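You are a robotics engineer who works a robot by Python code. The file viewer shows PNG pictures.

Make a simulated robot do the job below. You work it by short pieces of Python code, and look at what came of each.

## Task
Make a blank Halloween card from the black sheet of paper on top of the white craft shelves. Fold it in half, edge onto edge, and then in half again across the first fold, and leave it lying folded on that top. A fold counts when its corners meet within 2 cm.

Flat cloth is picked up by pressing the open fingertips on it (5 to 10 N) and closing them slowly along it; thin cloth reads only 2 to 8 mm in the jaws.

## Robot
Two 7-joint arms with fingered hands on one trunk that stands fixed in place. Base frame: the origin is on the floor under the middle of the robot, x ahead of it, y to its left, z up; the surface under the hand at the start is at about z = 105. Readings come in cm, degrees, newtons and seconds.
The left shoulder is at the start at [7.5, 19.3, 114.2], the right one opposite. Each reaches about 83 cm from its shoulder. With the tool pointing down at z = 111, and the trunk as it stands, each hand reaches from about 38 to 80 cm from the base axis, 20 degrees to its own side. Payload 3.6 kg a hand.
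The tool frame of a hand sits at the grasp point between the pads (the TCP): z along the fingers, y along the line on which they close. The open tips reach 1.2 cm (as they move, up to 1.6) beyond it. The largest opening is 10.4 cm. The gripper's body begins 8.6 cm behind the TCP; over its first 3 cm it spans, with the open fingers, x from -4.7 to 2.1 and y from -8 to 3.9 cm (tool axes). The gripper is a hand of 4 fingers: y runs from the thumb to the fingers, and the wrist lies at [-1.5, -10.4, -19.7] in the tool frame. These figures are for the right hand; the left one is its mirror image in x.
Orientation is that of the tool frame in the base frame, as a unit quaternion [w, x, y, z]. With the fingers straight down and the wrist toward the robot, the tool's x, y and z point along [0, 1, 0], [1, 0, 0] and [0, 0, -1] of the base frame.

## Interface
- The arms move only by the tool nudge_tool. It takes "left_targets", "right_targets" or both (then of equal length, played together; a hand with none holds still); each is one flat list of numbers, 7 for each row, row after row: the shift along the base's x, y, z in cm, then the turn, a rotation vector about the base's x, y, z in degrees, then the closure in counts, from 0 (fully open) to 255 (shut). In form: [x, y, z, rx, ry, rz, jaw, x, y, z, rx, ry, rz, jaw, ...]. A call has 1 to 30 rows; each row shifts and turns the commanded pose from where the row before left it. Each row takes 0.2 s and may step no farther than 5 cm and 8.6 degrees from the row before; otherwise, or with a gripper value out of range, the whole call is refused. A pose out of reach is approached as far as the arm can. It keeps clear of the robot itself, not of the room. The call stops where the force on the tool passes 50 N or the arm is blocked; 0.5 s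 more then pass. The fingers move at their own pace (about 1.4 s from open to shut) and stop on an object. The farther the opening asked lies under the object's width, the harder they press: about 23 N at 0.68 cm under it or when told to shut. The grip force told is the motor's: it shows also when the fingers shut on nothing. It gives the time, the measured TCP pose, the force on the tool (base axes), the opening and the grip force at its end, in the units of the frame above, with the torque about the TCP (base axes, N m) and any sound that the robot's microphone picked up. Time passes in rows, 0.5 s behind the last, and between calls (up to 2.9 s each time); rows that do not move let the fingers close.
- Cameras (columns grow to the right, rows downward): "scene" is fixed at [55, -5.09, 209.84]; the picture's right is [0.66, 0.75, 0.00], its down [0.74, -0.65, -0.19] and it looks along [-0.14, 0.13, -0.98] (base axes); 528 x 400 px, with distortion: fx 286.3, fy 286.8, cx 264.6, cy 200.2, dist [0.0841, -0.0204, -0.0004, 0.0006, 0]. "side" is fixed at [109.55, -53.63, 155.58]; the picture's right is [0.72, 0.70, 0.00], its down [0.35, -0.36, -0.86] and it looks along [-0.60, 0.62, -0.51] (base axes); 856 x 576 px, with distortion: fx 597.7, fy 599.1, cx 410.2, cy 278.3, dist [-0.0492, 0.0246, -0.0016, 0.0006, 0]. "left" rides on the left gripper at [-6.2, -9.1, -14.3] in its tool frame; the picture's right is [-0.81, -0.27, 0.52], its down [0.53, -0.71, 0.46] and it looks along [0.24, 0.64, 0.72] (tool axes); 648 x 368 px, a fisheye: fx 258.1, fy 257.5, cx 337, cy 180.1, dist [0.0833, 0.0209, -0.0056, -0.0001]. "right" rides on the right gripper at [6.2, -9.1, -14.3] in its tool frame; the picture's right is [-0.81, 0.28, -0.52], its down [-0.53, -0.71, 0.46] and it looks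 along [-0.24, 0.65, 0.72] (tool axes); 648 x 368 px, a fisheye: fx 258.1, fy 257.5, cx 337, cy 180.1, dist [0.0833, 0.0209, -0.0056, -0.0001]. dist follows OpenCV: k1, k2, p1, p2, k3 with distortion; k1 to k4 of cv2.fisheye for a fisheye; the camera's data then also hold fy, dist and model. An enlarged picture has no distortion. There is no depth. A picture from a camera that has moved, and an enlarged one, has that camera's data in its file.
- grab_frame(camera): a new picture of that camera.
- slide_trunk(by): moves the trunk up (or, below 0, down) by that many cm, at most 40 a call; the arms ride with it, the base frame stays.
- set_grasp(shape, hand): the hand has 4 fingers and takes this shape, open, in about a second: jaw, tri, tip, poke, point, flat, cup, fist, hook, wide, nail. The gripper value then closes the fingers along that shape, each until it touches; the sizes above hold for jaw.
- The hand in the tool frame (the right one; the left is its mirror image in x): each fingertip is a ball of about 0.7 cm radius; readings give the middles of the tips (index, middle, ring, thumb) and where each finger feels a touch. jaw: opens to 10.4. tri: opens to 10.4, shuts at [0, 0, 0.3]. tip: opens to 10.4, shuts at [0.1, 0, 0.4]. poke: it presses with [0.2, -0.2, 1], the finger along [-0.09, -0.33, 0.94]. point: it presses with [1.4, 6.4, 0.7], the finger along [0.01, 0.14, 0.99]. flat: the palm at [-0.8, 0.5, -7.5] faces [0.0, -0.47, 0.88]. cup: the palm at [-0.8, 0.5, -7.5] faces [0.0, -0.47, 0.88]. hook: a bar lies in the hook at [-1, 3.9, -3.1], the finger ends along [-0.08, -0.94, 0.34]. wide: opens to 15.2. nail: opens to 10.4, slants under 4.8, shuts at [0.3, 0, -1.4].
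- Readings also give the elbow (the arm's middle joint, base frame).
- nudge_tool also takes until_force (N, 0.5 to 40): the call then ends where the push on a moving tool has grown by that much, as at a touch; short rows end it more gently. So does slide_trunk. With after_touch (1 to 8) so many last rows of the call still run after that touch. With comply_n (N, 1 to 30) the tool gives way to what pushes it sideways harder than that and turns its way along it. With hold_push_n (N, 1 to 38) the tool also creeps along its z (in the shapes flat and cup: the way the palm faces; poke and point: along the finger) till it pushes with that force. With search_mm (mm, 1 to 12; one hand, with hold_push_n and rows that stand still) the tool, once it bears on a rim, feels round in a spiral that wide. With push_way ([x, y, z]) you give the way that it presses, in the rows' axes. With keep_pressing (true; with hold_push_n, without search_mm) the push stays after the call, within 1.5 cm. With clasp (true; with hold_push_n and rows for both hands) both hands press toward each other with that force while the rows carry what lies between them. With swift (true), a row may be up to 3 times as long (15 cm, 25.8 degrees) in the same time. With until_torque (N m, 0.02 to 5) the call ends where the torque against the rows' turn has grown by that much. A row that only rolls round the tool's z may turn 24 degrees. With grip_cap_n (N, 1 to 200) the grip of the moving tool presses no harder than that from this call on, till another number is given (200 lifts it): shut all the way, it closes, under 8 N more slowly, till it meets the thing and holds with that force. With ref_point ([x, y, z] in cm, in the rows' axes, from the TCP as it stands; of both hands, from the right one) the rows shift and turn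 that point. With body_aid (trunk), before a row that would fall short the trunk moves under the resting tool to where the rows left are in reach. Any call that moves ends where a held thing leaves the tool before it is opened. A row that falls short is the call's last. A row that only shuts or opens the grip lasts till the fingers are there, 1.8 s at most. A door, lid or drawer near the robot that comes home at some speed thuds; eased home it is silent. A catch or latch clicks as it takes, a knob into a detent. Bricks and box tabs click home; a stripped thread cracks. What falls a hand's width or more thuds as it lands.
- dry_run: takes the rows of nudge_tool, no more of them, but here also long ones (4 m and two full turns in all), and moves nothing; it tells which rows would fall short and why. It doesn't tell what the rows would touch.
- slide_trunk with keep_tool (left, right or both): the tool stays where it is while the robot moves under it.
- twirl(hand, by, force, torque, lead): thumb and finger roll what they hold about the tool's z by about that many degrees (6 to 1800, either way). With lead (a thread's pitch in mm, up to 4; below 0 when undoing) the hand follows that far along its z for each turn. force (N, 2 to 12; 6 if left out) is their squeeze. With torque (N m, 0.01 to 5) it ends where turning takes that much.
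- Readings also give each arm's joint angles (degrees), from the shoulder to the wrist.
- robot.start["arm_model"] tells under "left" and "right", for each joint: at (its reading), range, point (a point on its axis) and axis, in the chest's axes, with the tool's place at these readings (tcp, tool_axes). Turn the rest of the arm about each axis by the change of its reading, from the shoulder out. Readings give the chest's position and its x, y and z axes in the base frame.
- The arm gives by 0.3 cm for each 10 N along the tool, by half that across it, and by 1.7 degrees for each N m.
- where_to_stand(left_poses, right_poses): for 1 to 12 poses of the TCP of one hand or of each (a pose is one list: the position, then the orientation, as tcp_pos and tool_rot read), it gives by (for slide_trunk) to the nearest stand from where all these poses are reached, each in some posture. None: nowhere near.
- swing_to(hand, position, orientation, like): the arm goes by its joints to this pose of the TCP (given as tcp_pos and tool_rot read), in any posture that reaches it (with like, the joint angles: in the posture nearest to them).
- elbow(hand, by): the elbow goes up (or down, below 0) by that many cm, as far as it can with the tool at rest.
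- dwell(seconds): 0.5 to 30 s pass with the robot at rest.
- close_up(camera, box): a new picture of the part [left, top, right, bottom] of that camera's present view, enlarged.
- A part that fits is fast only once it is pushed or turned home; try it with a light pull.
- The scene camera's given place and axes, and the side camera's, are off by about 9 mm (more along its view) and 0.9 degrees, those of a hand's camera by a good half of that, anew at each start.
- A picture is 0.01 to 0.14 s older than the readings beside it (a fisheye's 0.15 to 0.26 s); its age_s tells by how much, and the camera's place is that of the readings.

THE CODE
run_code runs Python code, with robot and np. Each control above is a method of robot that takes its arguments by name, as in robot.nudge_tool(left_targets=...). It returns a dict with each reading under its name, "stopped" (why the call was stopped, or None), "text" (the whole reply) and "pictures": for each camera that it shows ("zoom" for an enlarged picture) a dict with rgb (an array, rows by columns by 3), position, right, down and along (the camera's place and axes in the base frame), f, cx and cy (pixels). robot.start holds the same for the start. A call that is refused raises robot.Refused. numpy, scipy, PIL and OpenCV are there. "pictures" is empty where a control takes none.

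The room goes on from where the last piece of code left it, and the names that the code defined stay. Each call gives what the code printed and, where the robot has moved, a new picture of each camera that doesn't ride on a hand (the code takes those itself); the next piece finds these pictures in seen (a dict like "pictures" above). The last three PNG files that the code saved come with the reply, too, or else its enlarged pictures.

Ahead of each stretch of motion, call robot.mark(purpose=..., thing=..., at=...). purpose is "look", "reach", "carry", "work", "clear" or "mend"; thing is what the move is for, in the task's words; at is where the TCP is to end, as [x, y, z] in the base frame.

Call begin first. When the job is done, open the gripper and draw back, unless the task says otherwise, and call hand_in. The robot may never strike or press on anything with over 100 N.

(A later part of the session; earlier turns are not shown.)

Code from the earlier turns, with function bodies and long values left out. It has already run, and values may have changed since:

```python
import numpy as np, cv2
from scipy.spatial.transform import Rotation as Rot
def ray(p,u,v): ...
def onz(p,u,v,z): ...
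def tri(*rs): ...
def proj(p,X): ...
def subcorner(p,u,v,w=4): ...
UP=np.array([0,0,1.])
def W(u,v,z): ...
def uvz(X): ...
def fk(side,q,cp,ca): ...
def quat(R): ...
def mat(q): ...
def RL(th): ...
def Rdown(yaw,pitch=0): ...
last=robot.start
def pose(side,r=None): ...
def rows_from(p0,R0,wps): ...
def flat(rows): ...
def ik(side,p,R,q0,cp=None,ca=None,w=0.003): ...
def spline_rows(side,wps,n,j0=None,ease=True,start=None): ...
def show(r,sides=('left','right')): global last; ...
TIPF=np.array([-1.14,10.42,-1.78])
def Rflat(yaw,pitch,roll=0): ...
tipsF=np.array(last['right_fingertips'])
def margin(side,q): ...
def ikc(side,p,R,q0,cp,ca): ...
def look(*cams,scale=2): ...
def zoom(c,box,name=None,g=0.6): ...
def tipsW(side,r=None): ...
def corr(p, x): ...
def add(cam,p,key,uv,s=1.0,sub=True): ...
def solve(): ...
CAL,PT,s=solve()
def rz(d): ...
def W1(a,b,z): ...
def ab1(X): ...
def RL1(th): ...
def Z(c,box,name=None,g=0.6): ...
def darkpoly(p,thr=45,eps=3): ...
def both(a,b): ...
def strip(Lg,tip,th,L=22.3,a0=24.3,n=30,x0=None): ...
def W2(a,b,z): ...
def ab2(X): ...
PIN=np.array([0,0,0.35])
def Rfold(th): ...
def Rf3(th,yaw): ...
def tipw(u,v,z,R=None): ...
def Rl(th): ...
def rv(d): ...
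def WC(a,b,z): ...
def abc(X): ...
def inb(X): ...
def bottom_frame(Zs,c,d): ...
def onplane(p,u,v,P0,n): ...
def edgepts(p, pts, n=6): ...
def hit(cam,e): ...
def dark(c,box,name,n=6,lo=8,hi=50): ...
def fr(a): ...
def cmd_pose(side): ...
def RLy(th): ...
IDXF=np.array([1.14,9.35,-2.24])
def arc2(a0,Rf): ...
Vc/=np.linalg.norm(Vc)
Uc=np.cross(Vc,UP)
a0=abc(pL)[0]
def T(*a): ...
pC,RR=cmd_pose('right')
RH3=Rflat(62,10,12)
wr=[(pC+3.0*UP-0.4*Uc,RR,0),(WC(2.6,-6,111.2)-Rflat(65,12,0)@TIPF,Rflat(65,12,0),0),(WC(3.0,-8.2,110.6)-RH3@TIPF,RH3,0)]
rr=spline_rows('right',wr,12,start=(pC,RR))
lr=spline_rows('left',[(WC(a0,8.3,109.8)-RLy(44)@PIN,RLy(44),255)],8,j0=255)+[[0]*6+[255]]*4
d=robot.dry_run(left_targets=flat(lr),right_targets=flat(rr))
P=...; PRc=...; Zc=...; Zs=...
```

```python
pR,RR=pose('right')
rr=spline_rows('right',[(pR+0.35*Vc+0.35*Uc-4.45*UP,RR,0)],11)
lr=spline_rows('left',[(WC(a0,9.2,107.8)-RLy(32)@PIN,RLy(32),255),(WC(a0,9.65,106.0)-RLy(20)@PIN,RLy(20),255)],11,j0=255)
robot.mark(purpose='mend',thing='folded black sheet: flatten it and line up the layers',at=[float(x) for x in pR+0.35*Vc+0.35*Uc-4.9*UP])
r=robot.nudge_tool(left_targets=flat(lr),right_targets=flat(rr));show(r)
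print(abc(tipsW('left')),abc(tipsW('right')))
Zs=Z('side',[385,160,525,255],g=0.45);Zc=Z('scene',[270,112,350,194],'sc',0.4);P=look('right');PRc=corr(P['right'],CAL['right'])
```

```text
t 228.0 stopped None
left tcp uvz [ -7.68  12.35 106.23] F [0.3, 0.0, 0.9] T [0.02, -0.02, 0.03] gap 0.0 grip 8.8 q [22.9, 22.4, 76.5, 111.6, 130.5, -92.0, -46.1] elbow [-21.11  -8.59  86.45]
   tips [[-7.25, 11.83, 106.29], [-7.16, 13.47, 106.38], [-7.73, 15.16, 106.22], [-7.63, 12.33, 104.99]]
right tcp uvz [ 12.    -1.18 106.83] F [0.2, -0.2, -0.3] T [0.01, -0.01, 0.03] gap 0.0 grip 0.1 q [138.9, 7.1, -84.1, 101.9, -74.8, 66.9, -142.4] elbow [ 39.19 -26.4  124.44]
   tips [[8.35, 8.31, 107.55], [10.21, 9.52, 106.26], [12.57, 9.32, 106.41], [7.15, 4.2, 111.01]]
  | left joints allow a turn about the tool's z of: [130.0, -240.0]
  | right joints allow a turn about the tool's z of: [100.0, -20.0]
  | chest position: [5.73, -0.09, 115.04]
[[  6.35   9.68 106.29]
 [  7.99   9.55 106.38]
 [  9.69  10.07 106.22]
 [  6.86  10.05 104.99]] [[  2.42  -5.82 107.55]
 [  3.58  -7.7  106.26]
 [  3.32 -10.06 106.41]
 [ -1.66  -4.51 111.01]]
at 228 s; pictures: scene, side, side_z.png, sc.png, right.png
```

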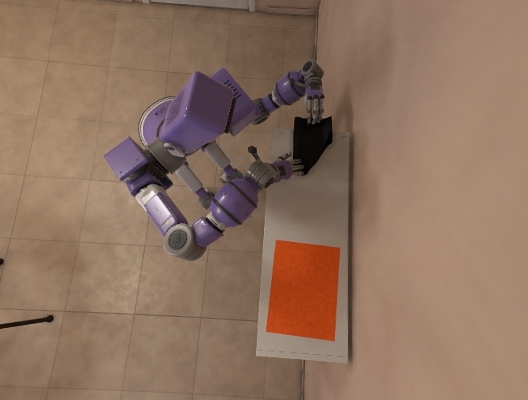

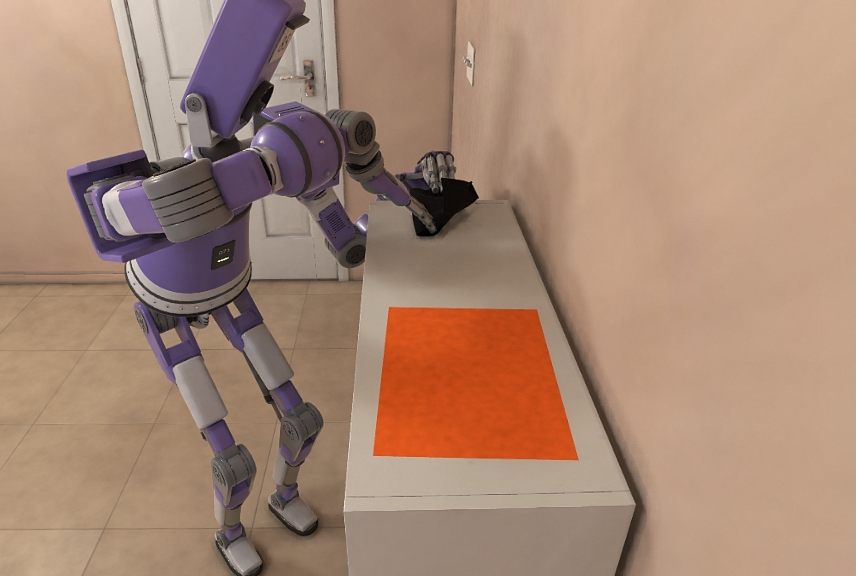

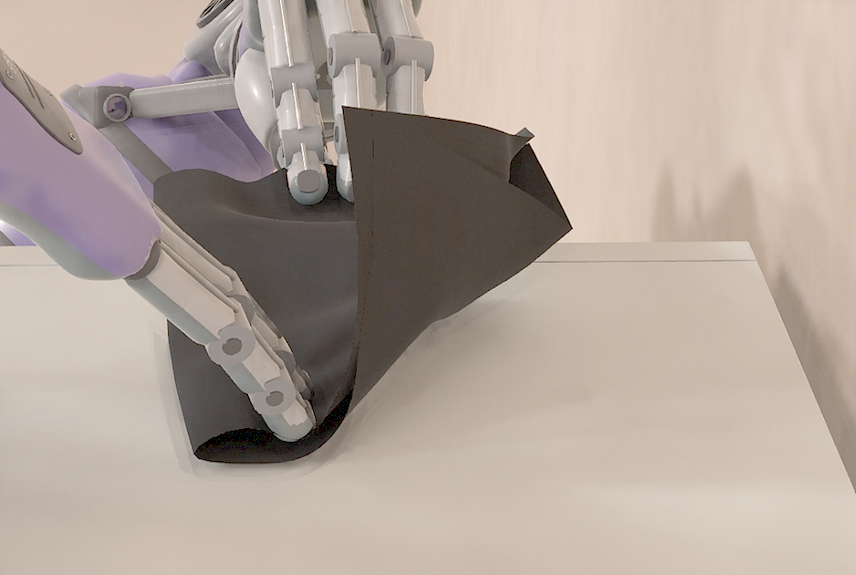

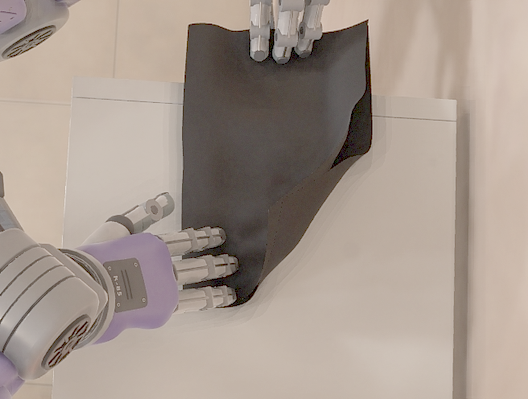

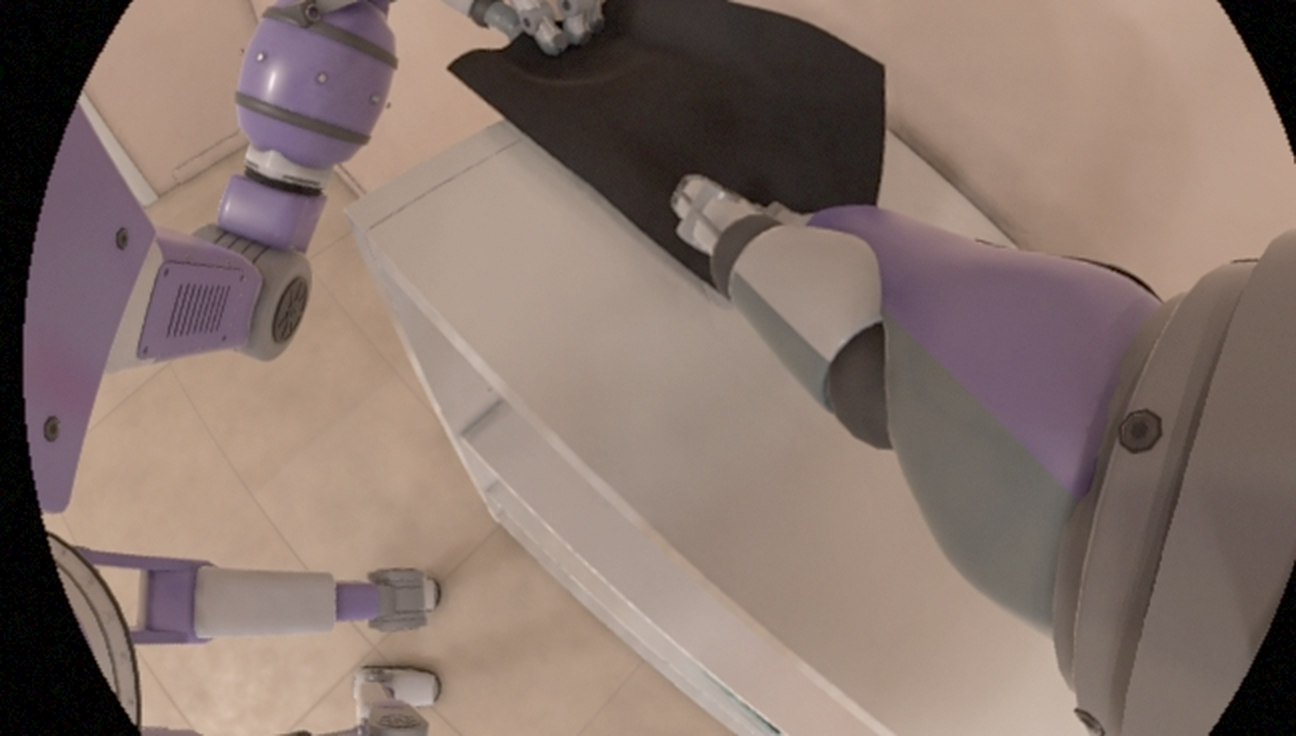

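```python
pR,RR=pose('right');h=np.array([np.cos(np.radians(62)),np.sin(np.radians(62)),0])
robot.mark(purpose='work',thing='folded black sheet: hold its right end down',at=[float(x) for x in pR-0.7*UP])
r=robot.nudge_tool(right_targets=flat([[0,0,-0.15]+list(1.2*h)+[0]]*3+[[0]*7]*5),ref_point=[float(x) for x in RR@TIPF],hold_push_n=14,push_way=[0,0,-1],keep_pressing=True);show(r,['right'])
def cop(side):
    F=np.array(last[side+'_contact_force']);Tq=np.array(last[side+'_ft_torque'])*100;p=pose(side)[0];dz=105.05-p[2]
    x=(dz*F[0]-Tq[1])/F[2];y=(Tq[0]+dz*F[1])/F[2];return p+np.array([x,y,dz])
print('tips',abc(tipsW('right')),'centre of pressure',abc(cop('right')))
pts=[(8.9,3.6,40),(6.7,6.9,58),(3.6,8.9,76)]
wl=[(WC(a0,b,105+h_)-RLy(t)@PIN,RLy(t),255) for b,h_,t in pts]
lr=spline_rows('left',wl,14,j0=255)
robot.mark(purpose='work',thing='folded black sheet: second fold',at=[float(x) for x in wl[-1][0]])
r=robot.nudge_tool(left_targets=flat(lr));show(r);print(abc(tipsW('right')),abc(cop('right')))
Zs=Z('side',[385,150,525,245],g=0.45);Zc=Z('scene',[270,112,350,194],'sc',0.4);P=look('right');PRc=corr(P['right'],CAL['right'])
```

```text
t 230.2 stopped None
right tcp uvz [ 11.91  -0.86 105.6 ] F [-0.4, 0.2, 12.9] T [1.16, -0.85, 0.02] gap 0.0 grip 0.1 q [135.4, 9.4, -84.3, 104.0, -76.9, 62.8, -142.6] elbow [ 40.34 -26.91 122.69]
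   tips [[8.35, 8.59, 106.9], [10.07, 9.93, 105.65], [12.39, 9.89, 105.63], [7.37, 4.36, 110.28]]
  | left_mean force: [-0.55, 0.7, 0.43]
  | right_mean force: [-0.74, -1.26, 11.41]
  | right_still pressing with: 14
  | right joints allow a turn about the tool's z of: [110.0, -20.0]
  | chest position: [5.76, -0.06, 115.08]
tips [[  2.7   -5.82 106.9 ]
 [  3.99  -7.58 105.65]
 [  3.89  -9.9  105.63]
 [ -1.5   -4.73 110.28]] centre of pressure [  4.27  -8.19 105.05]
t 233.4 stopped None
left tcp uvz [ -1.37  12.34 114.36] F [-2.5, 1.5, 3.4] T [0.02, 0.09, -0.04] gap 0.0 grip 9.1 q [9.7, 73.3, 72.1, 118.3, 117.0, -92.7, -12.7] elbow [-31.12   3.97 107.91]
   tips [[-1.07, 11.82, 114.05], [-0.94, 13.49, 113.93], [-1.45, 15.15, 114.34], [-2.38, 12.29, 113.63]]
right tcp uvz [ 12.04  -0.9  105.74] F [0.2, -1.4, 14.1] T [1.19, -1.03, -0.19] gap 0.0 grip 0.0 q [135.5, 9.4, -84.3, 104.1, -77.3, 62.6, -142.2] elbow [ 40.34 -26.91 122.69]
   tips [[8.48, 8.55, 107.07], [10.14, 9.75, 105.8], [12.58, 9.65, 105.74], [7.49, 4.3, 110.43]]
  | right_still pressing with: 14
  | left joints allow a turn about the tool's z of: [90.0, -90.0]
  | chest position: [5.74, -0.06, 115.09]
[[  2.66  -5.95 107.07]
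 [  3.82  -7.64 105.8 ]
 [  3.65 -10.08 105.74]
 [ -1.56  -4.85 110.43]] [  4.32  -9.15 105.05]
at 233 s; pictures: scene, side, side_z.png, sc.png, right.png
```

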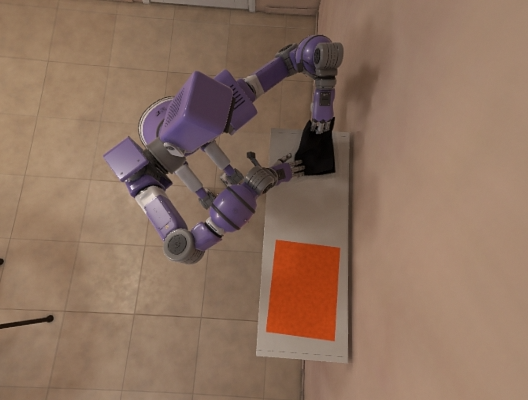

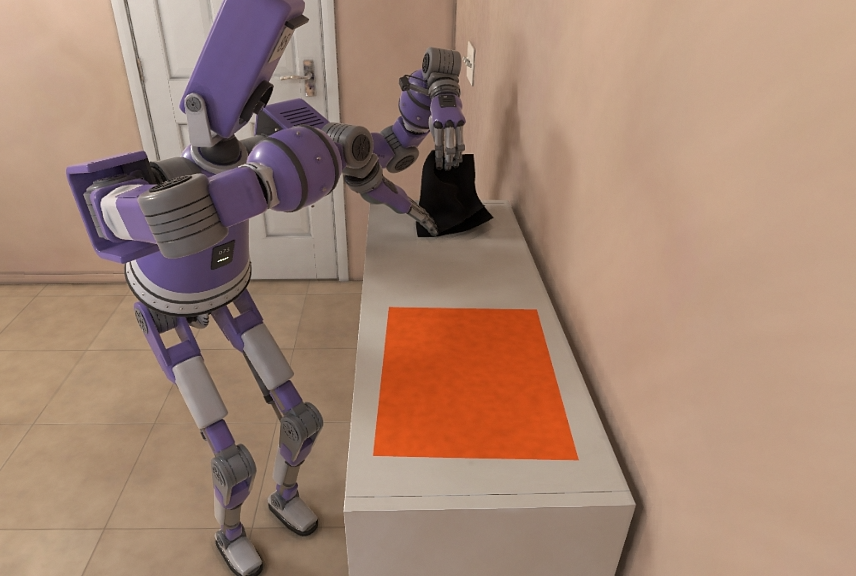

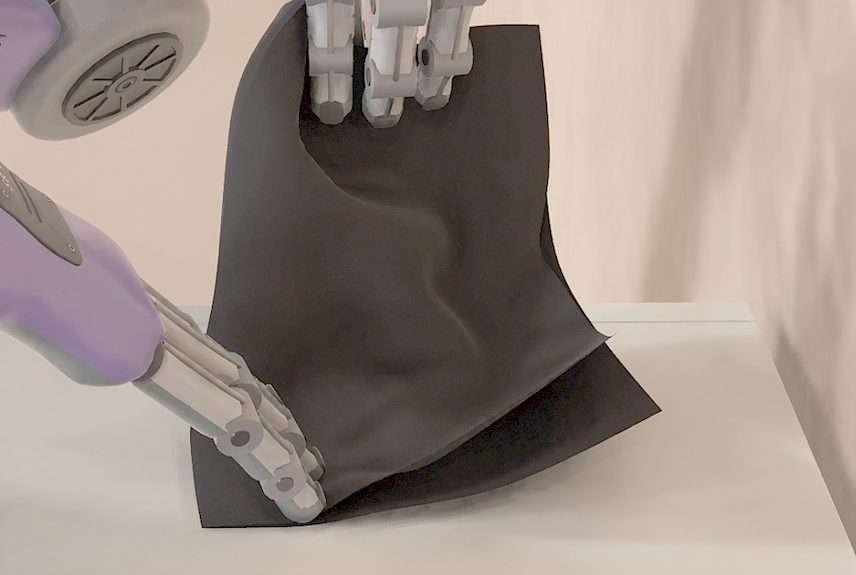

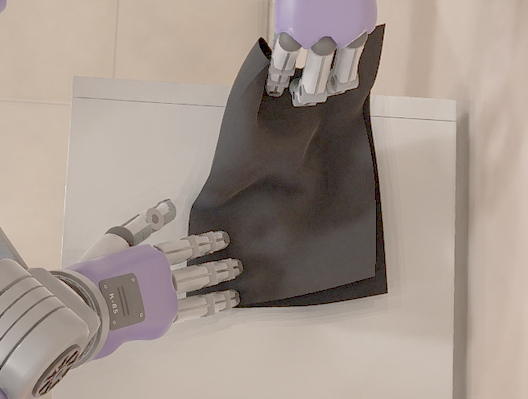

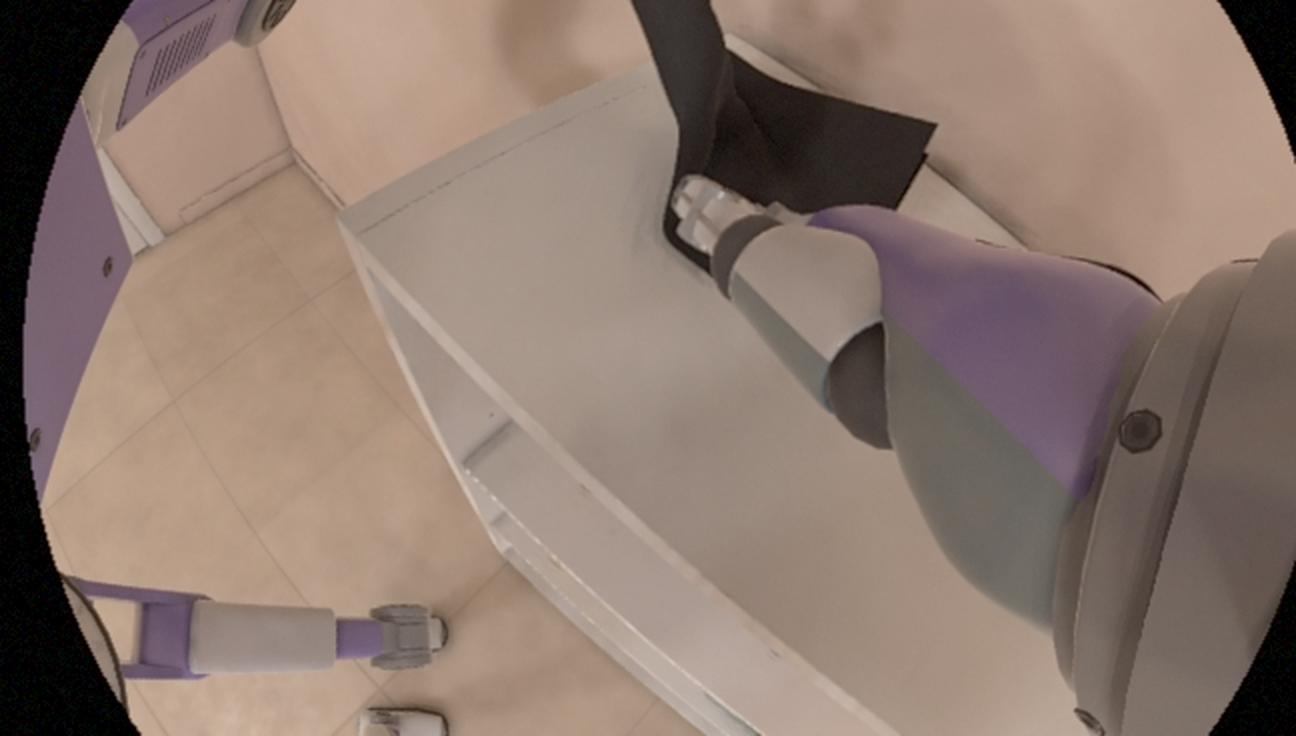

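```python
import inspect
Zs=Z('side',[385,150,525,245],'zs.png')
Zc=Z('scene',[270,112,350,194],'zc.png')
L=look('left')
print(Zs['rgb'].shape,Zc['rgb'].shape)
print(abc(pose('left')[0]),abc(tipsW('left')).round(1)); print(abc(pose('right')[0]),abc(tipsW('right')).round(1))
print(last['text'])
```

```text
(575, 856, 3) (399, 528, 3)
[  6.71   3.8  114.36] [[  6.2   3.5 114. ]
 [  7.8   3.3 113.9]
 [  9.5   3.8 114.3]
 [  6.7   4.8 113.6]]
[ -6.89  -9.26 105.74] [[  2.7  -6.  107.1]
 [  3.8  -7.6 105.8]
 [  3.6 -10.1 105.7]
 [ -1.6  -4.9 110.4]]
time: 233.4
left_tcp_pos: [33.51, 35.7, 114.36]
left_tool_rot: [0.11, 0.903, 0.412, 0.05]
left_contact_force: [-2.5, 1.5, 3.4]
left_ft_torque: [0.02, 0.09, -0.04]
left_finger_gap: 0.0
left_grip_force: 9.1
left_shape: jaw
left_fingertips: [[-0.53, 0.2, 0.37], [1.14, 0.35, 0.53], [2.81, 0.0, 0.02], [-0.02, -1.15, 0.47]]
left_joint angles: [9.7, 73.3, 72.1, 118.3, 117.0, -92.7, -12.7]
left_elbow: [5.97, 49.72, 107.91]
right_tcp_pos: [34.39, 16.87, 105.74]
right_tool_rot: [-0.146, 0.22, 0.963, -0.044]
right_contact_force: [0.2, -1.4, 14.1]
right_still pressing with: 14
right_ft_torque: [1.19, -1.03, -0.19]
right_finger_gap: 0.0
right_grip_force: 0.0
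right_shape: flat
right_fingertips: [[1.18, 9.78, -2.6], [-1.01, 10.59, -2.0], [-3.27, 9.75, -2.42], [4.09, 5.59, -4.67]]
right_joint angles: [135.5, 9.4, -84.3, 104.1, -77.3, 62.6, -142.2]
right_elbow: [37.55, -21.43, 122.69]
left joints allow a turn about the tool's z of: [90.0, -90.0]
trunk travel left (down, up): [-37.4, 16.2]
chest position: [5.74, -0.06, 115.09]
chest axes: [[0.8657, 0.0003, -0.5006], [-0.0001, 1.0, 0.0004], [0.5006, -0.0003, 0.8657]]
at 233 s; pictures: zs.png.png, zc.png.png, left.png
```

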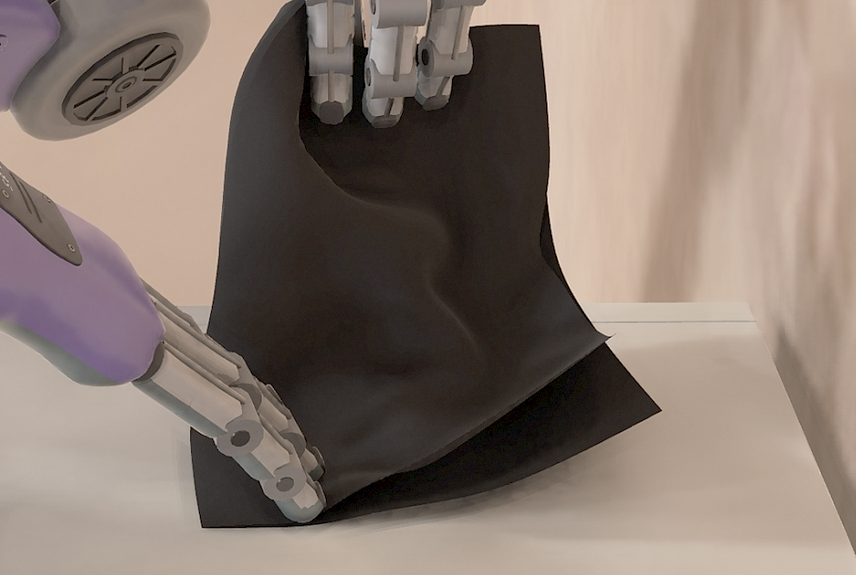

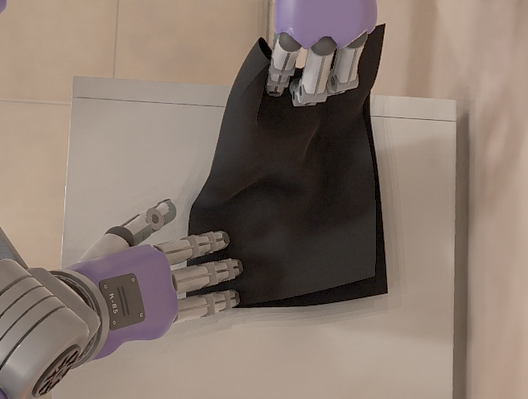

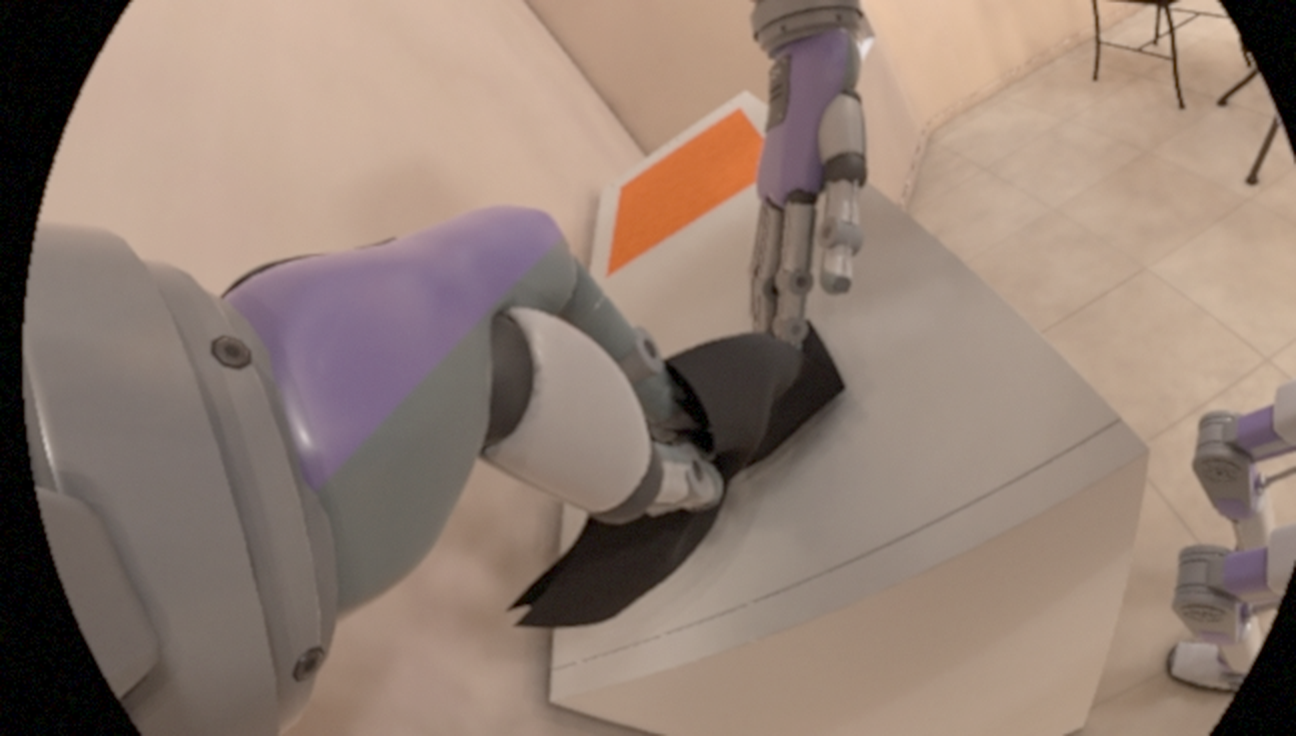

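```python
print('A',T((Zs,611,335),(Zc,375,277)))
print('D',T((Zs,661,410),(Zc,388,293)))
print('B',T((Zs,539,26),(Zc,385,24)))
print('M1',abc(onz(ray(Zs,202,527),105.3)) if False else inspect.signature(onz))
Zs=Z('side',[370,130,540,250],'zs')
Zc=Z('scene',[270,112,350,194],'zc')
Rr=look('right')
```

```text
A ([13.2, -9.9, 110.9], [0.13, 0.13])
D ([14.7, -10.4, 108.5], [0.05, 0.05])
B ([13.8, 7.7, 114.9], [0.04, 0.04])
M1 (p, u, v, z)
at 233 s; pictures: zs.png, zc.png, right.png
```

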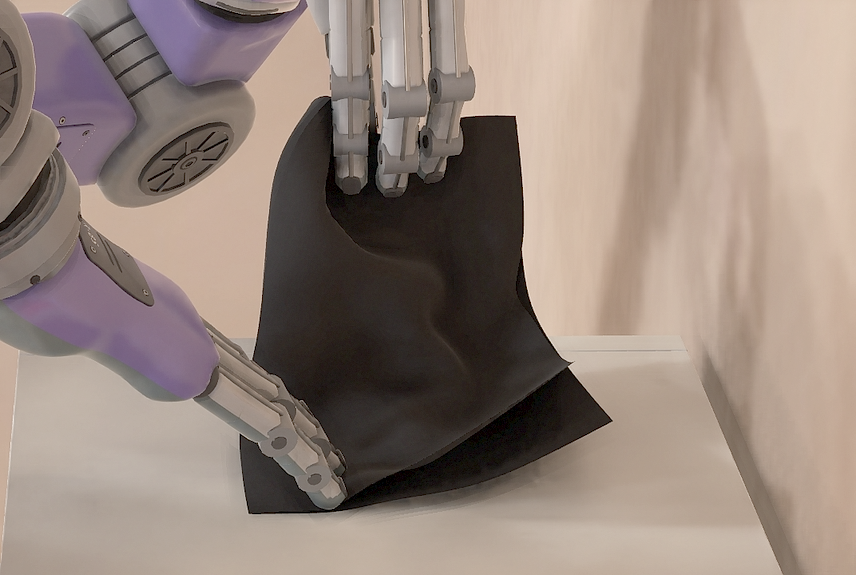

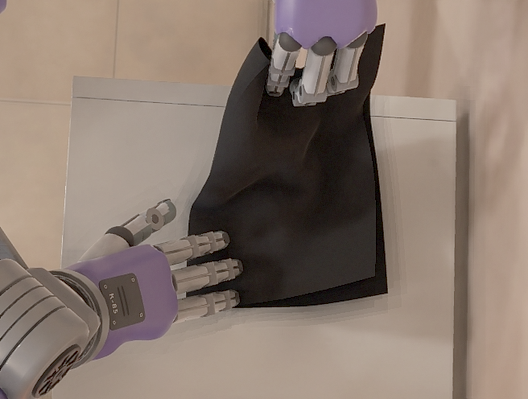

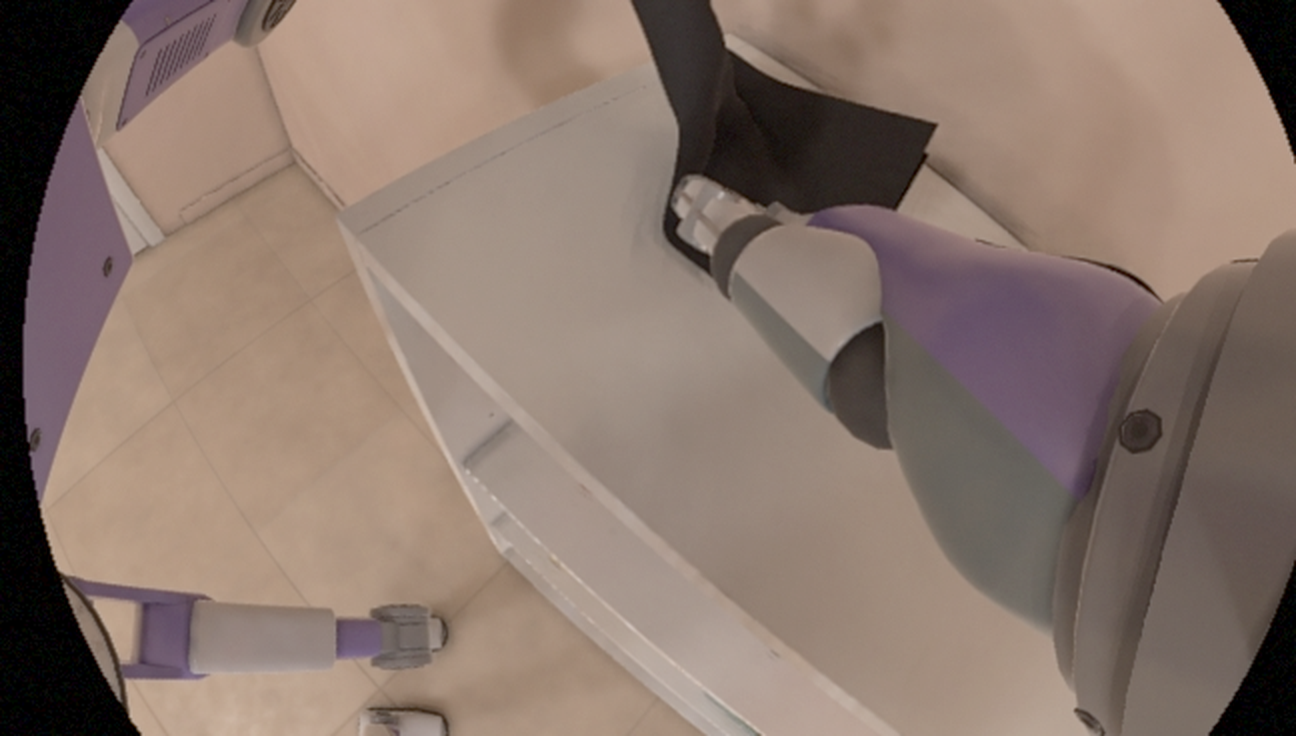

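```python
print('M2',T((Zs,328,98),(Zc,262,39)))
print('M1',abc(onz(Zs,248,513,105.3)))
def curve3d(pa,ca,pb,cb,n=12):
    ca=np.array(ca,float);cb=np.array(cb,float)
    def dens(c,m):
        d=np.r_[0,np.cumsum(np.linalg.norm(np.diff(c,axis=0),axis=1))];s=np.linspace(0,d[-1],m)
        return np.stack([np.interp(s,d,c[:,0]),np.interp(s,d,c[:,1])],1)
    A=dens(ca,n);B=dens(cb,200);out=[]
    rb=[ray(pb,*q) for q in B]
    for q in A:
        ra=ray(pa,*q)
        res=[tri(ra,r) for r in rb];e=[np.max(x[1]) for x in res];i=int(np.argmin(e))
        out.append(np.r_[abc(res[i][0]),e[i]])
    return np.array(out)
np.set_printoptions(suppress=True,precision=2,linewidth=160)
cs=[(242,440),(254,355),(262,300),(268,240),(273,185),(287,140),(310,102),(328,98)]
cc=[(187,260),(189,225),(193,203),(210,175),(218,143),(228,100),(244,66),(260,39)]
print(curve3d(Zs,cs,Zc,cc))
es=[(611,421),(568,366),(545,330),(527,290),(521,258),(524,220),(521,170),(515,116)]
ec=[(388,293),(386,250),(383,200),(378,150),(371,115),(374,80),(381,55),(385,24)]
print(curve3d(Zs,es,Zc,ec))
Zs2=Z('side',[405,140,490,197],'zs2',0.45)
Zc2=Z('scene',[292,114,337,160],'zc2',0.45)
```

```text
M2 ([5.0, 5.7, 116.6], [0.22, 0.22])
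M1 [  0.15 -10.91 105.3 ]
[[  0.63  -3.8  105.17   0.  ]
 [  0.97  -2.35 106.01   0.  ]
 [  1.15  -2.32 107.5    0.01]
 [  1.36  -2.2  108.94   0.  ]
 [  1.56  -2.11 110.36   0.01]
 [  1.77  -1.43 111.55   0.  ]
 [  2.01  -0.44 112.62   0.  ]
 [  2.24   0.62 113.67   0.  ]
 [  2.61   2.17 114.54   0.  ]
 [  3.11   3.07 115.6    0.01]
 [  3.98   4.64 116.31   0.01]
 [  4.93   5.69 116.64   0.29]]
[[ 14.93  -9.33 107.97   0.  ]
 [ 15.13  -5.02 107.08   0.  ]
 [ 15.18  -1.12 106.45   0.  ]
 [ 15.04   1.87 106.33   0.01]
 [ 16.05   9.92 104.18   0.  ]
 [ 14.85   7.1  106.73   0.06]
 [ 14.36   6.32 108.47   0.13]
 [ 14.03   5.54 110.18   0.03]
 [ 13.96   5.65 111.53   0.  ]
 [ 13.8    5.62 112.93   0.  ]
 [ 12.31  -0.62 116.49   0.  ]
 [ 13.15   4.58 116.     0.  ]]
at 233 s; pictures: zs2.png, zc2.png
```

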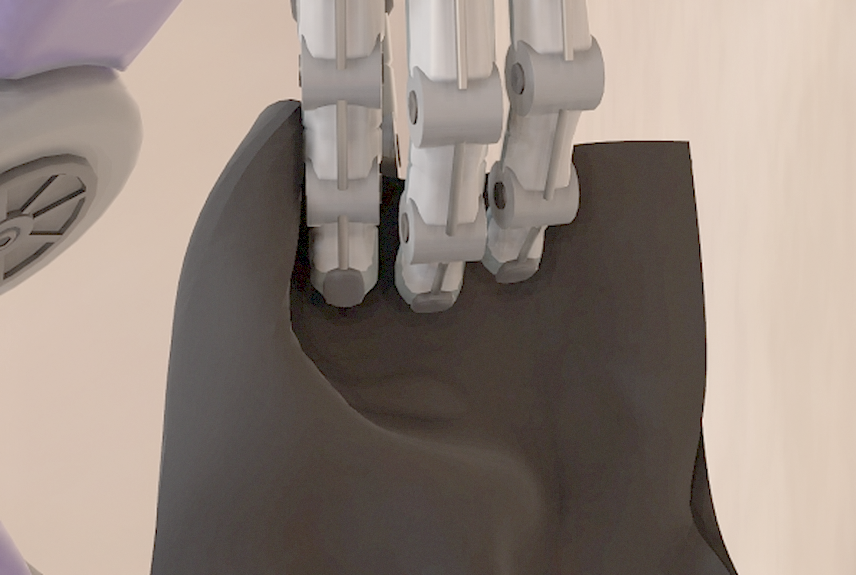

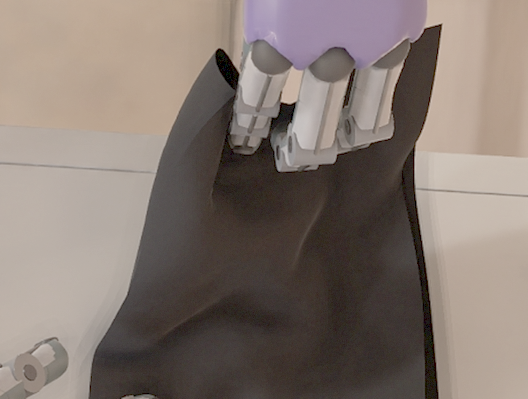

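```python
Zl=zoom('left',[240,140,450,330],'zl',0.45)
Zr=zoom('right',[290,0,490,150],'zr',0.45)
for nm,X in dict(M2=WC(5,5.7,116.6),M1=WC(.15,-10.9,105.3),K=WC(.63,-3.8,105.2),B=WC(13.8,7.7,114.9),P=WC(6.6,4.1,113.9),A=WC(13.2,-9.9,110.9),D=WC(14.7,-10.4,108.5)).items():
    print(nm,proj(Zl,X).round(),proj(Zr,X).round())
print(Zl['rgb'].shape,Zr['rgb'].shape, CAL.keys())
```

```text
M2 [[301. 255.]] [[ 44. -98.]]
M1 [[469.  80.]] [[309. 666.]]
K [[521. 181.]] [[141. 531.]]
B [[ 43. 546.]] [[159. -72.]]
P [[300. 298.]] [[112.  60.]]
A [[177. 168.]] [[520. 332.]]
D [[186. 207.]] [[497. 378.]]
(648, 648, 3) (648, 648, 3) dict_keys(['scene', 'side', 'left', 'right'])
at 233 s; pictures: zl.png, zr.png
```

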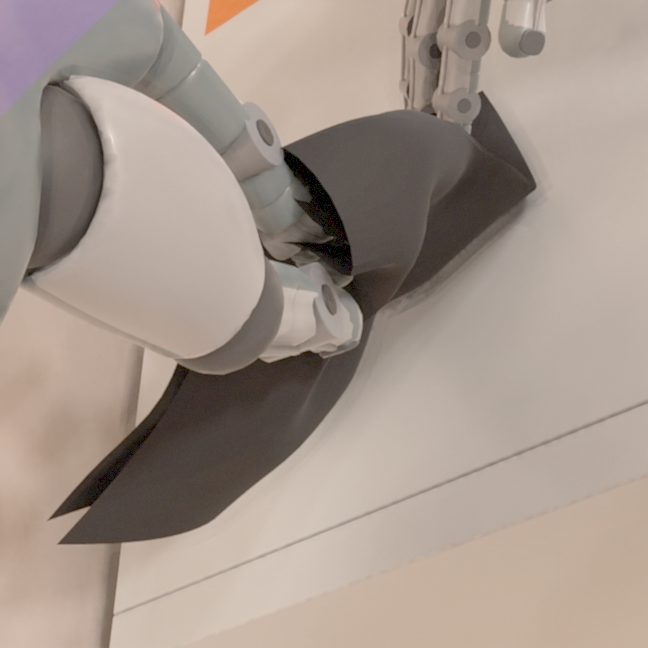

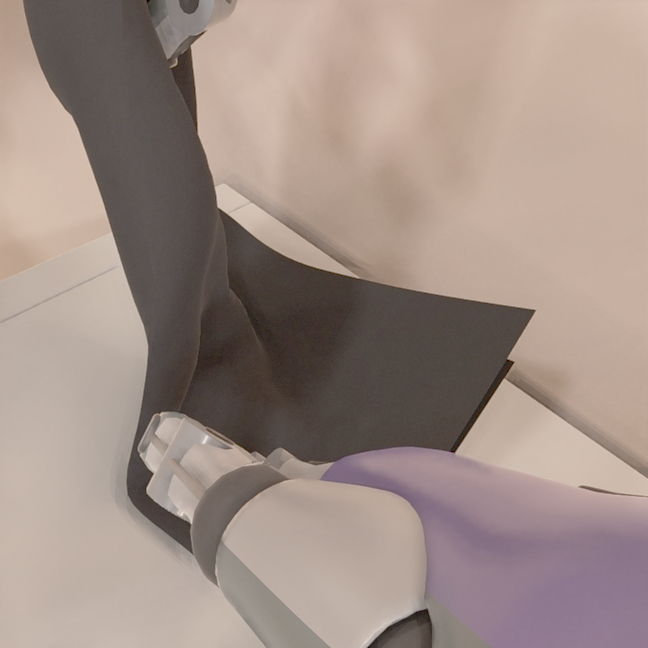

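```python
p0,R0=pose('left')
wps=[(WC(6.9,7.2,113.0),RLy(55),255),(WC(7.0,9.7,108.3),RLy(30),255)]
rows=spline_rows('left',wps,14)
d=robot.dry_run(left_targets=flat(rows));print(d['text'][:400])
robot.mark(purpose='mend',thing='black sheet: straighten the off-centre kink',at=wps[-1][0].round(1).tolist())
r=robot.nudge_tool(left_targets=flat(rows)+[0,0,0,0,0,0,255]*2,until_force=12);show(r)
print(abc(pose('left')[0]),abc(tipsW('right')).round(1))
Zs=Z('side',[385,150,525,245],'zs')
Zc=Z('scene',[270,112,350,194],'zc')
Zr=zoom('right',[260,0,490,150],'zr',0.45)
```

```text
every row is in reach
left fingertips at the last pose, as now bent (base frame): [[29.5, 39.1, 108.0], [30.7, 40.3, 108.0], [31.4, 42.0, 108.0], [29.5, 40.0, 106.8]]
t 238.5 stopped None
left tcp uvz [ -7.07  12.78 107.97] F [0.4, -0.1, 0.5] T [-0.03, 0.0, -0.03] gap 0.0 grip 8.6 q [19.6, 30.4, 76.3, 114.5, 127.7, -90.0, -40.8] elbow [-24.71  -6.59  88.73]
   tips [[-6.64, 12.26, 107.96], [-6.56, 13.98, 108.01], [-7.13, 15.59, 107.96], [-7.24, 12.76, 106.74]]
right tcp uvz [ 12.06  -0.93 105.71] F [0.0, -0.9, 14.1] T [1.14, -0.99, -0.13] gap 0.0 grip 0.0 q [135.7, 9.4, -84.1, 104.1, -77.1, 62.8, -142.3] elbow [ 40.51 -26.72 122.74]
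   tips [[8.5, 8.52, 107.06], [10.16, 9.73, 105.79], [12.69, 9.67, 105.71], [7.52, 4.27, 110.42]]
  | left_mean force: [-0.12, -0.11, 0.08]
  | right_mean force: [-0.09, -0.53, 14.28]
  | right_still pressing with: 14
  | left joints allow a turn about the tool's z of: [140.0, -220.0]
  | chest position: [5.76, -0.18, 115.08]
[  7.3    9.48 107.97] [[  2.6  -6.  107.1]
 [  3.8  -7.7 105.8]
 [  3.7 -10.2 105.7]
 [ -1.6  -4.9 110.4]]
at 239 s; pictures: scene, side, zs.png, zc.png, zr.png
```

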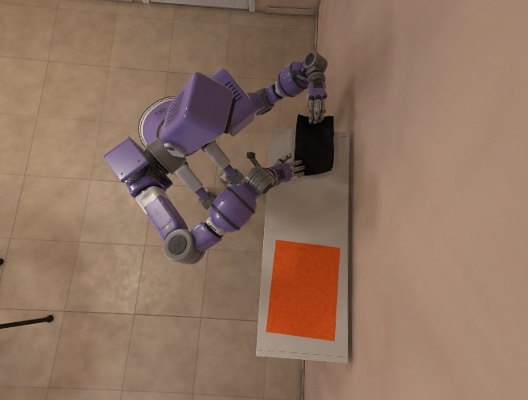

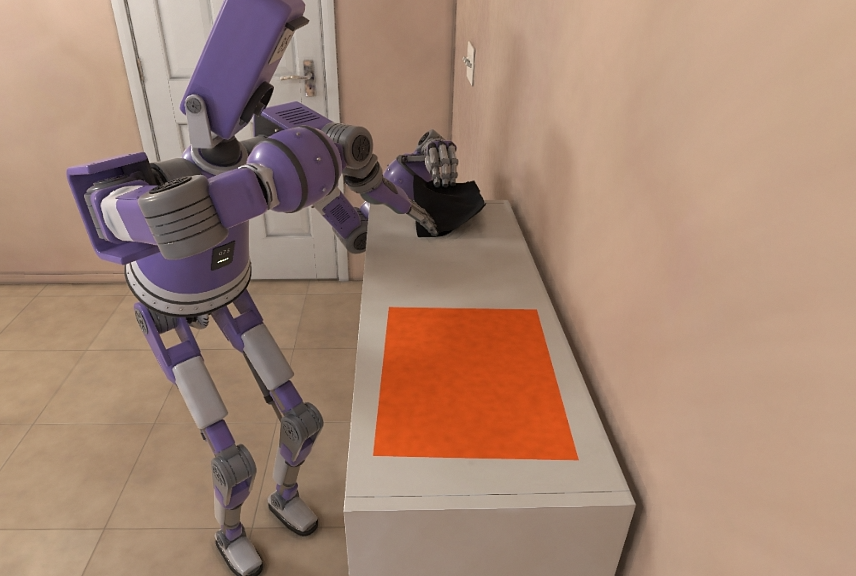

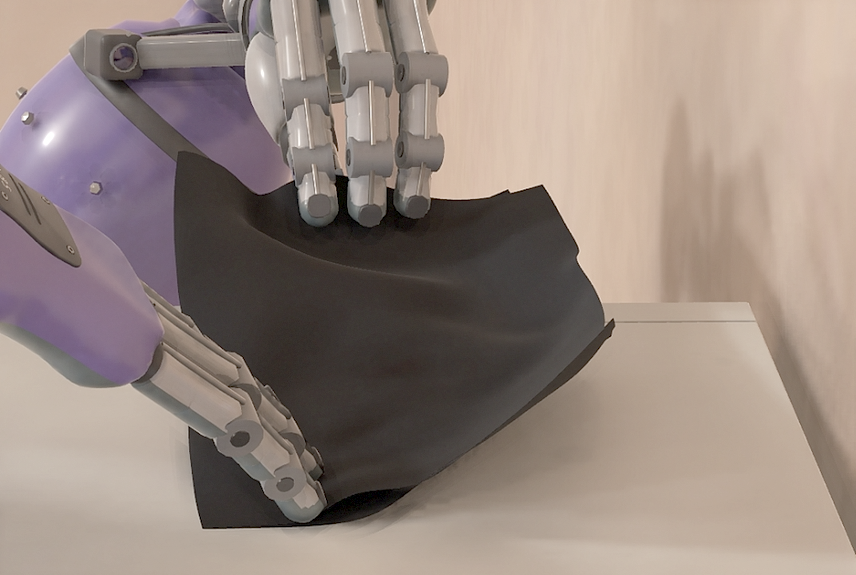

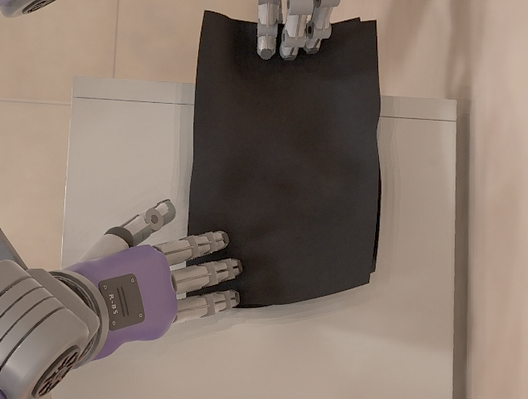

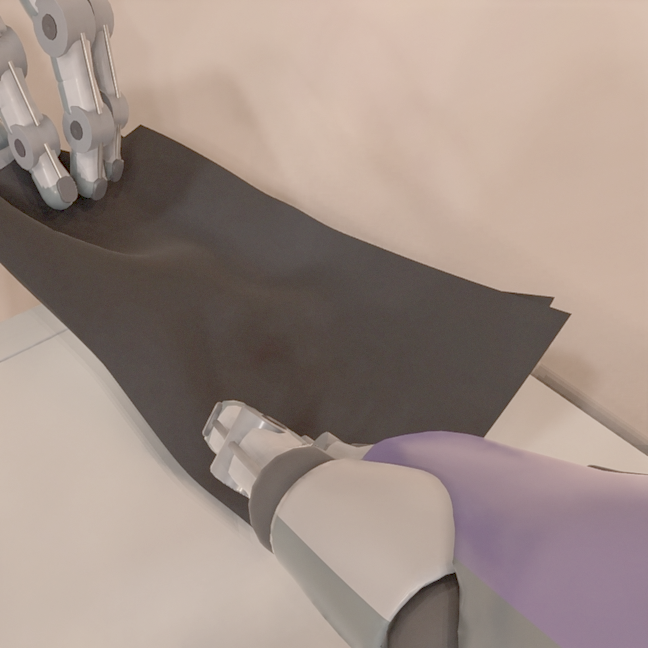

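```python
print('M2',T((Zs,179,151),(Zc,205,10)))
print('B',T((Zs,542,185),(Zc,376,20)))
print('C',T((Zs,510,190),(Zc,360,17)))
for s in [(613,319),(611,333)]:
    for c in [(375,273),(368,283)]:
        print(s,c,T((Zs,*s),(Zc,*c)))
print('M1',abc(onz(Zs,202,528,105.3)))
# crease edge seen from the right camera, laid on the plane a=0.3
def onA(p,u,v,a):
    o,d=ray(p,u,v);t=(a-abc(o)[0])/(d@Uc);return abc(o+d*t)
Zrc=corr(Zr,CAL['right'])
for q in [(248,525),(187,475),(150,425),(105,365),(70,330),(0,262)]:
    print(q,onA(Zrc,*q,0.3).round(1))
print(TIPF,IDXF,tipsF)
pr,Rr_=pose('right');print(Rot.from_matrix(Rr_@Rflat(62,10,15).T).as_rotvec(degrees=True))
pc,_=cmd_pose('right');print(abc(pc),abc(pr))
```

```text
M2 ([1.7, 11.7, 109.2], [0.03, 0.03])
B ([15.1, 11.7, 107.5], [0.01, 0.01])
C ([14.0, 12.1, 107.1], [0.01, 0.01])
(613, 319) (375, 273) ([13.2, -9.7, 111.4], [0.06, 0.06])
(613, 319) (368, 283) ([12.8, -10.6, 111.7], [0.15, 0.15])
(611, 333) (375, 273) ([13.2, -9.6, 110.8], [0.12, 0.12])
(611, 333) (368, 283) ([12.8, -10.4, 111.2], [0.09, 0.09])
M1 [  0.18 -11.   105.3 ]
(248, 525) [  0.3  -5.9 105.4]
(187, 475) [  0.3  -3.  105.7]
(150, 425) [  0.3  -1.  106.6]
(105, 365) [  0.3   1.2 107.7]
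(70, 330) [  0.3   2.8 108.1]
(0, 262) [  0.3   5.9 108.8]
[-1.14 10.42 -1.78] [ 1.14  9.35 -2.24] [[ 1.14  9.35 -2.24]
 [-1.14 10.42 -1.78]
 [-3.18  9.44 -2.12]
 [ 4.82  5.11 -4.38]]
[ 1.18 -0.24  0.76]
[ -7.1   -9.17 104.37] [ -6.92  -9.27 105.71]
at 239 s; pictures: scene, side
```

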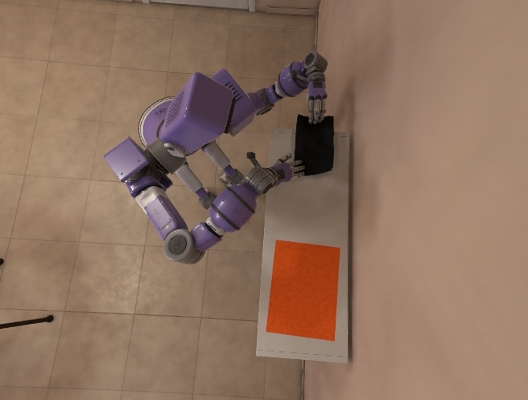

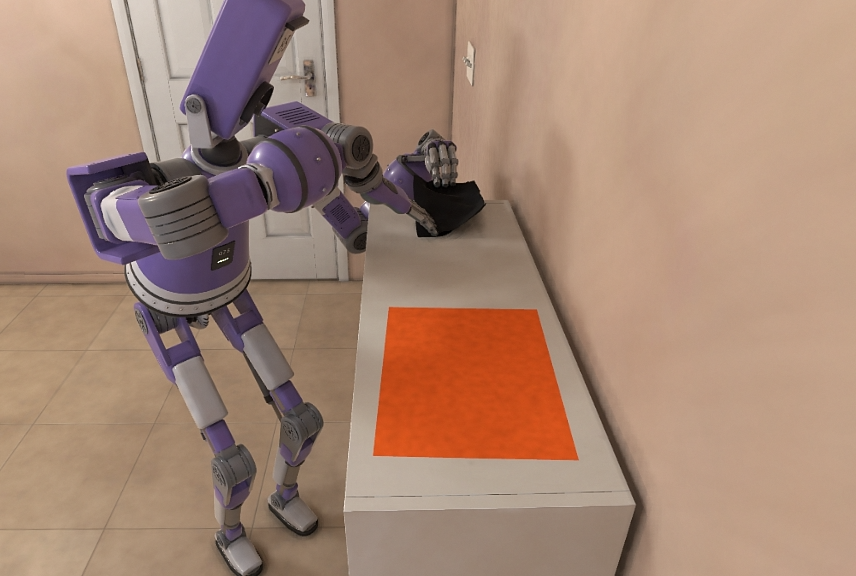

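```python
es=[(570,313),(500,290),(400,255),(330,225),(240,178),(140,126)]
ec=[(375,273),(379,235),(381,190),(378,150),(378,118),(379,70),(376,20)]
print(curve3d(Zrc,es,Zc,ec,n=9))
yawA=np.degrees(np.arctan2(Uc[1],Uc[0]));print(yawA)
tipsJ=np.array([[0.6,5.9,0.3],[-1.1,5.9,0.4],[-2.8,6,0],[0,-6,0.2]])
pc,Rc=cmd_pose('right');Rc=Rflat(62,10,15)
for yaw,pit,rol in [(yawA-2,2,15),(yawA-2,2,20)]:
    Rt=Rflat(yaw,pit,rol);pt=WC(7.5,-1.1,106.0)
    print(abc(tipsJ@Rt.T+pt).round(2))
    wps=[(pc+4.5*UP+0.5*Uc,Rc,0),(WC(0,-5.5,112),Rflat(55,6,15),0),(pt+6.5*UP,Rt,0),(pt,Rt,0)]
    rows=spline_rows('right',wps,14,start=(pc,Rc))
    d=robot.dry_run(right_targets=flat(rows));print(d['text'][:600])
print(robot.start['arm_model']['right'])
```

```text
[[ 13.07 -10.22 111.57   0.39]
 [ 13.53  -8.44 110.75   0.01]
 [ 13.98  -6.1  110.06   0.01]
 [ 14.35  -3.59 109.37   0.01]
 [ 14.48  -0.87 108.91   0.02]
 [ 14.58   1.93 108.56   0.02]
 [ 14.82   4.94 108.2    0.02]
 [ 15.06   8.17 107.82   0.02]
 [ 15.09  11.36 107.53   0.  ]]
48.82938294691205
[[ 13.41  -0.6  105.67]
 [ 13.35  -2.21 105.13]
 [ 13.4   -3.96 105.07]
 [  1.5   -0.89 106.01]]
every row is in reach
right fingertips at the last pose, as now bent (base frame): [[44.0, 40.7, 108.7], [46.0, 39.9, 107.4], [47.1, 37.8, 107.3], [39.7, 39.2, 111.8]]
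[[ 13.41  -0.57 105.73]
 [ 13.35  -2.13 105.05]
 [ 13.4   -3.87 104.85]
 [  1.5   -0.89 106.01]]
every row is in reach
right fingertips at the last pose, as now bent (base frame): [[44.1, 40.6, 108.7], [46.1, 39.8, 107.3], [47.2, 37.8, 106.9], [40.0, 38.9, 112.0]]
{'at': [149.7, 7.99, -73.88, 87.16, -98.33, 104.55, -102.96], 'range': [[-66.0, 170.0], [-23.0, 147.0], [-147.0, 147.0], [2.0, 144.0], [-164.0, 164.0], [-115.0, 115.0], [-172.0, 172.0]], 'point': [[2.0, -12.46, 0.0], [2.0, -19.26, 0.0], [6.68, -20.56, 8.0], [17.08, -20.82, 27.42], [17.21, -12.67, 32.62], [14.32, 5.8, 38.44], [19.38, 5.8, 36.3]], 'axis': [[0.0, -1.0, 0.0], [0.8634, 0.0, -0.5045], [0.4996, -0.1389, 0.8551], [-0.8489, -0.275, 0.4513], [-0.1474, 0.9433, 0.2974], [-0.3792, 0.2238, -0.8979], [0.9213, 0.0003, -0.389]], 'slides': [False, False, False, False, False, False, False], 'tcp': [33.25, 7.31, 26.62], 'tool_axes': [[-0.0005, 1.0, -0.0003], [0.8651, 0.0005, 0.5017], [0.5017, 0.0, -0.8651]]}
at 239 s; pictures: scene, side
```

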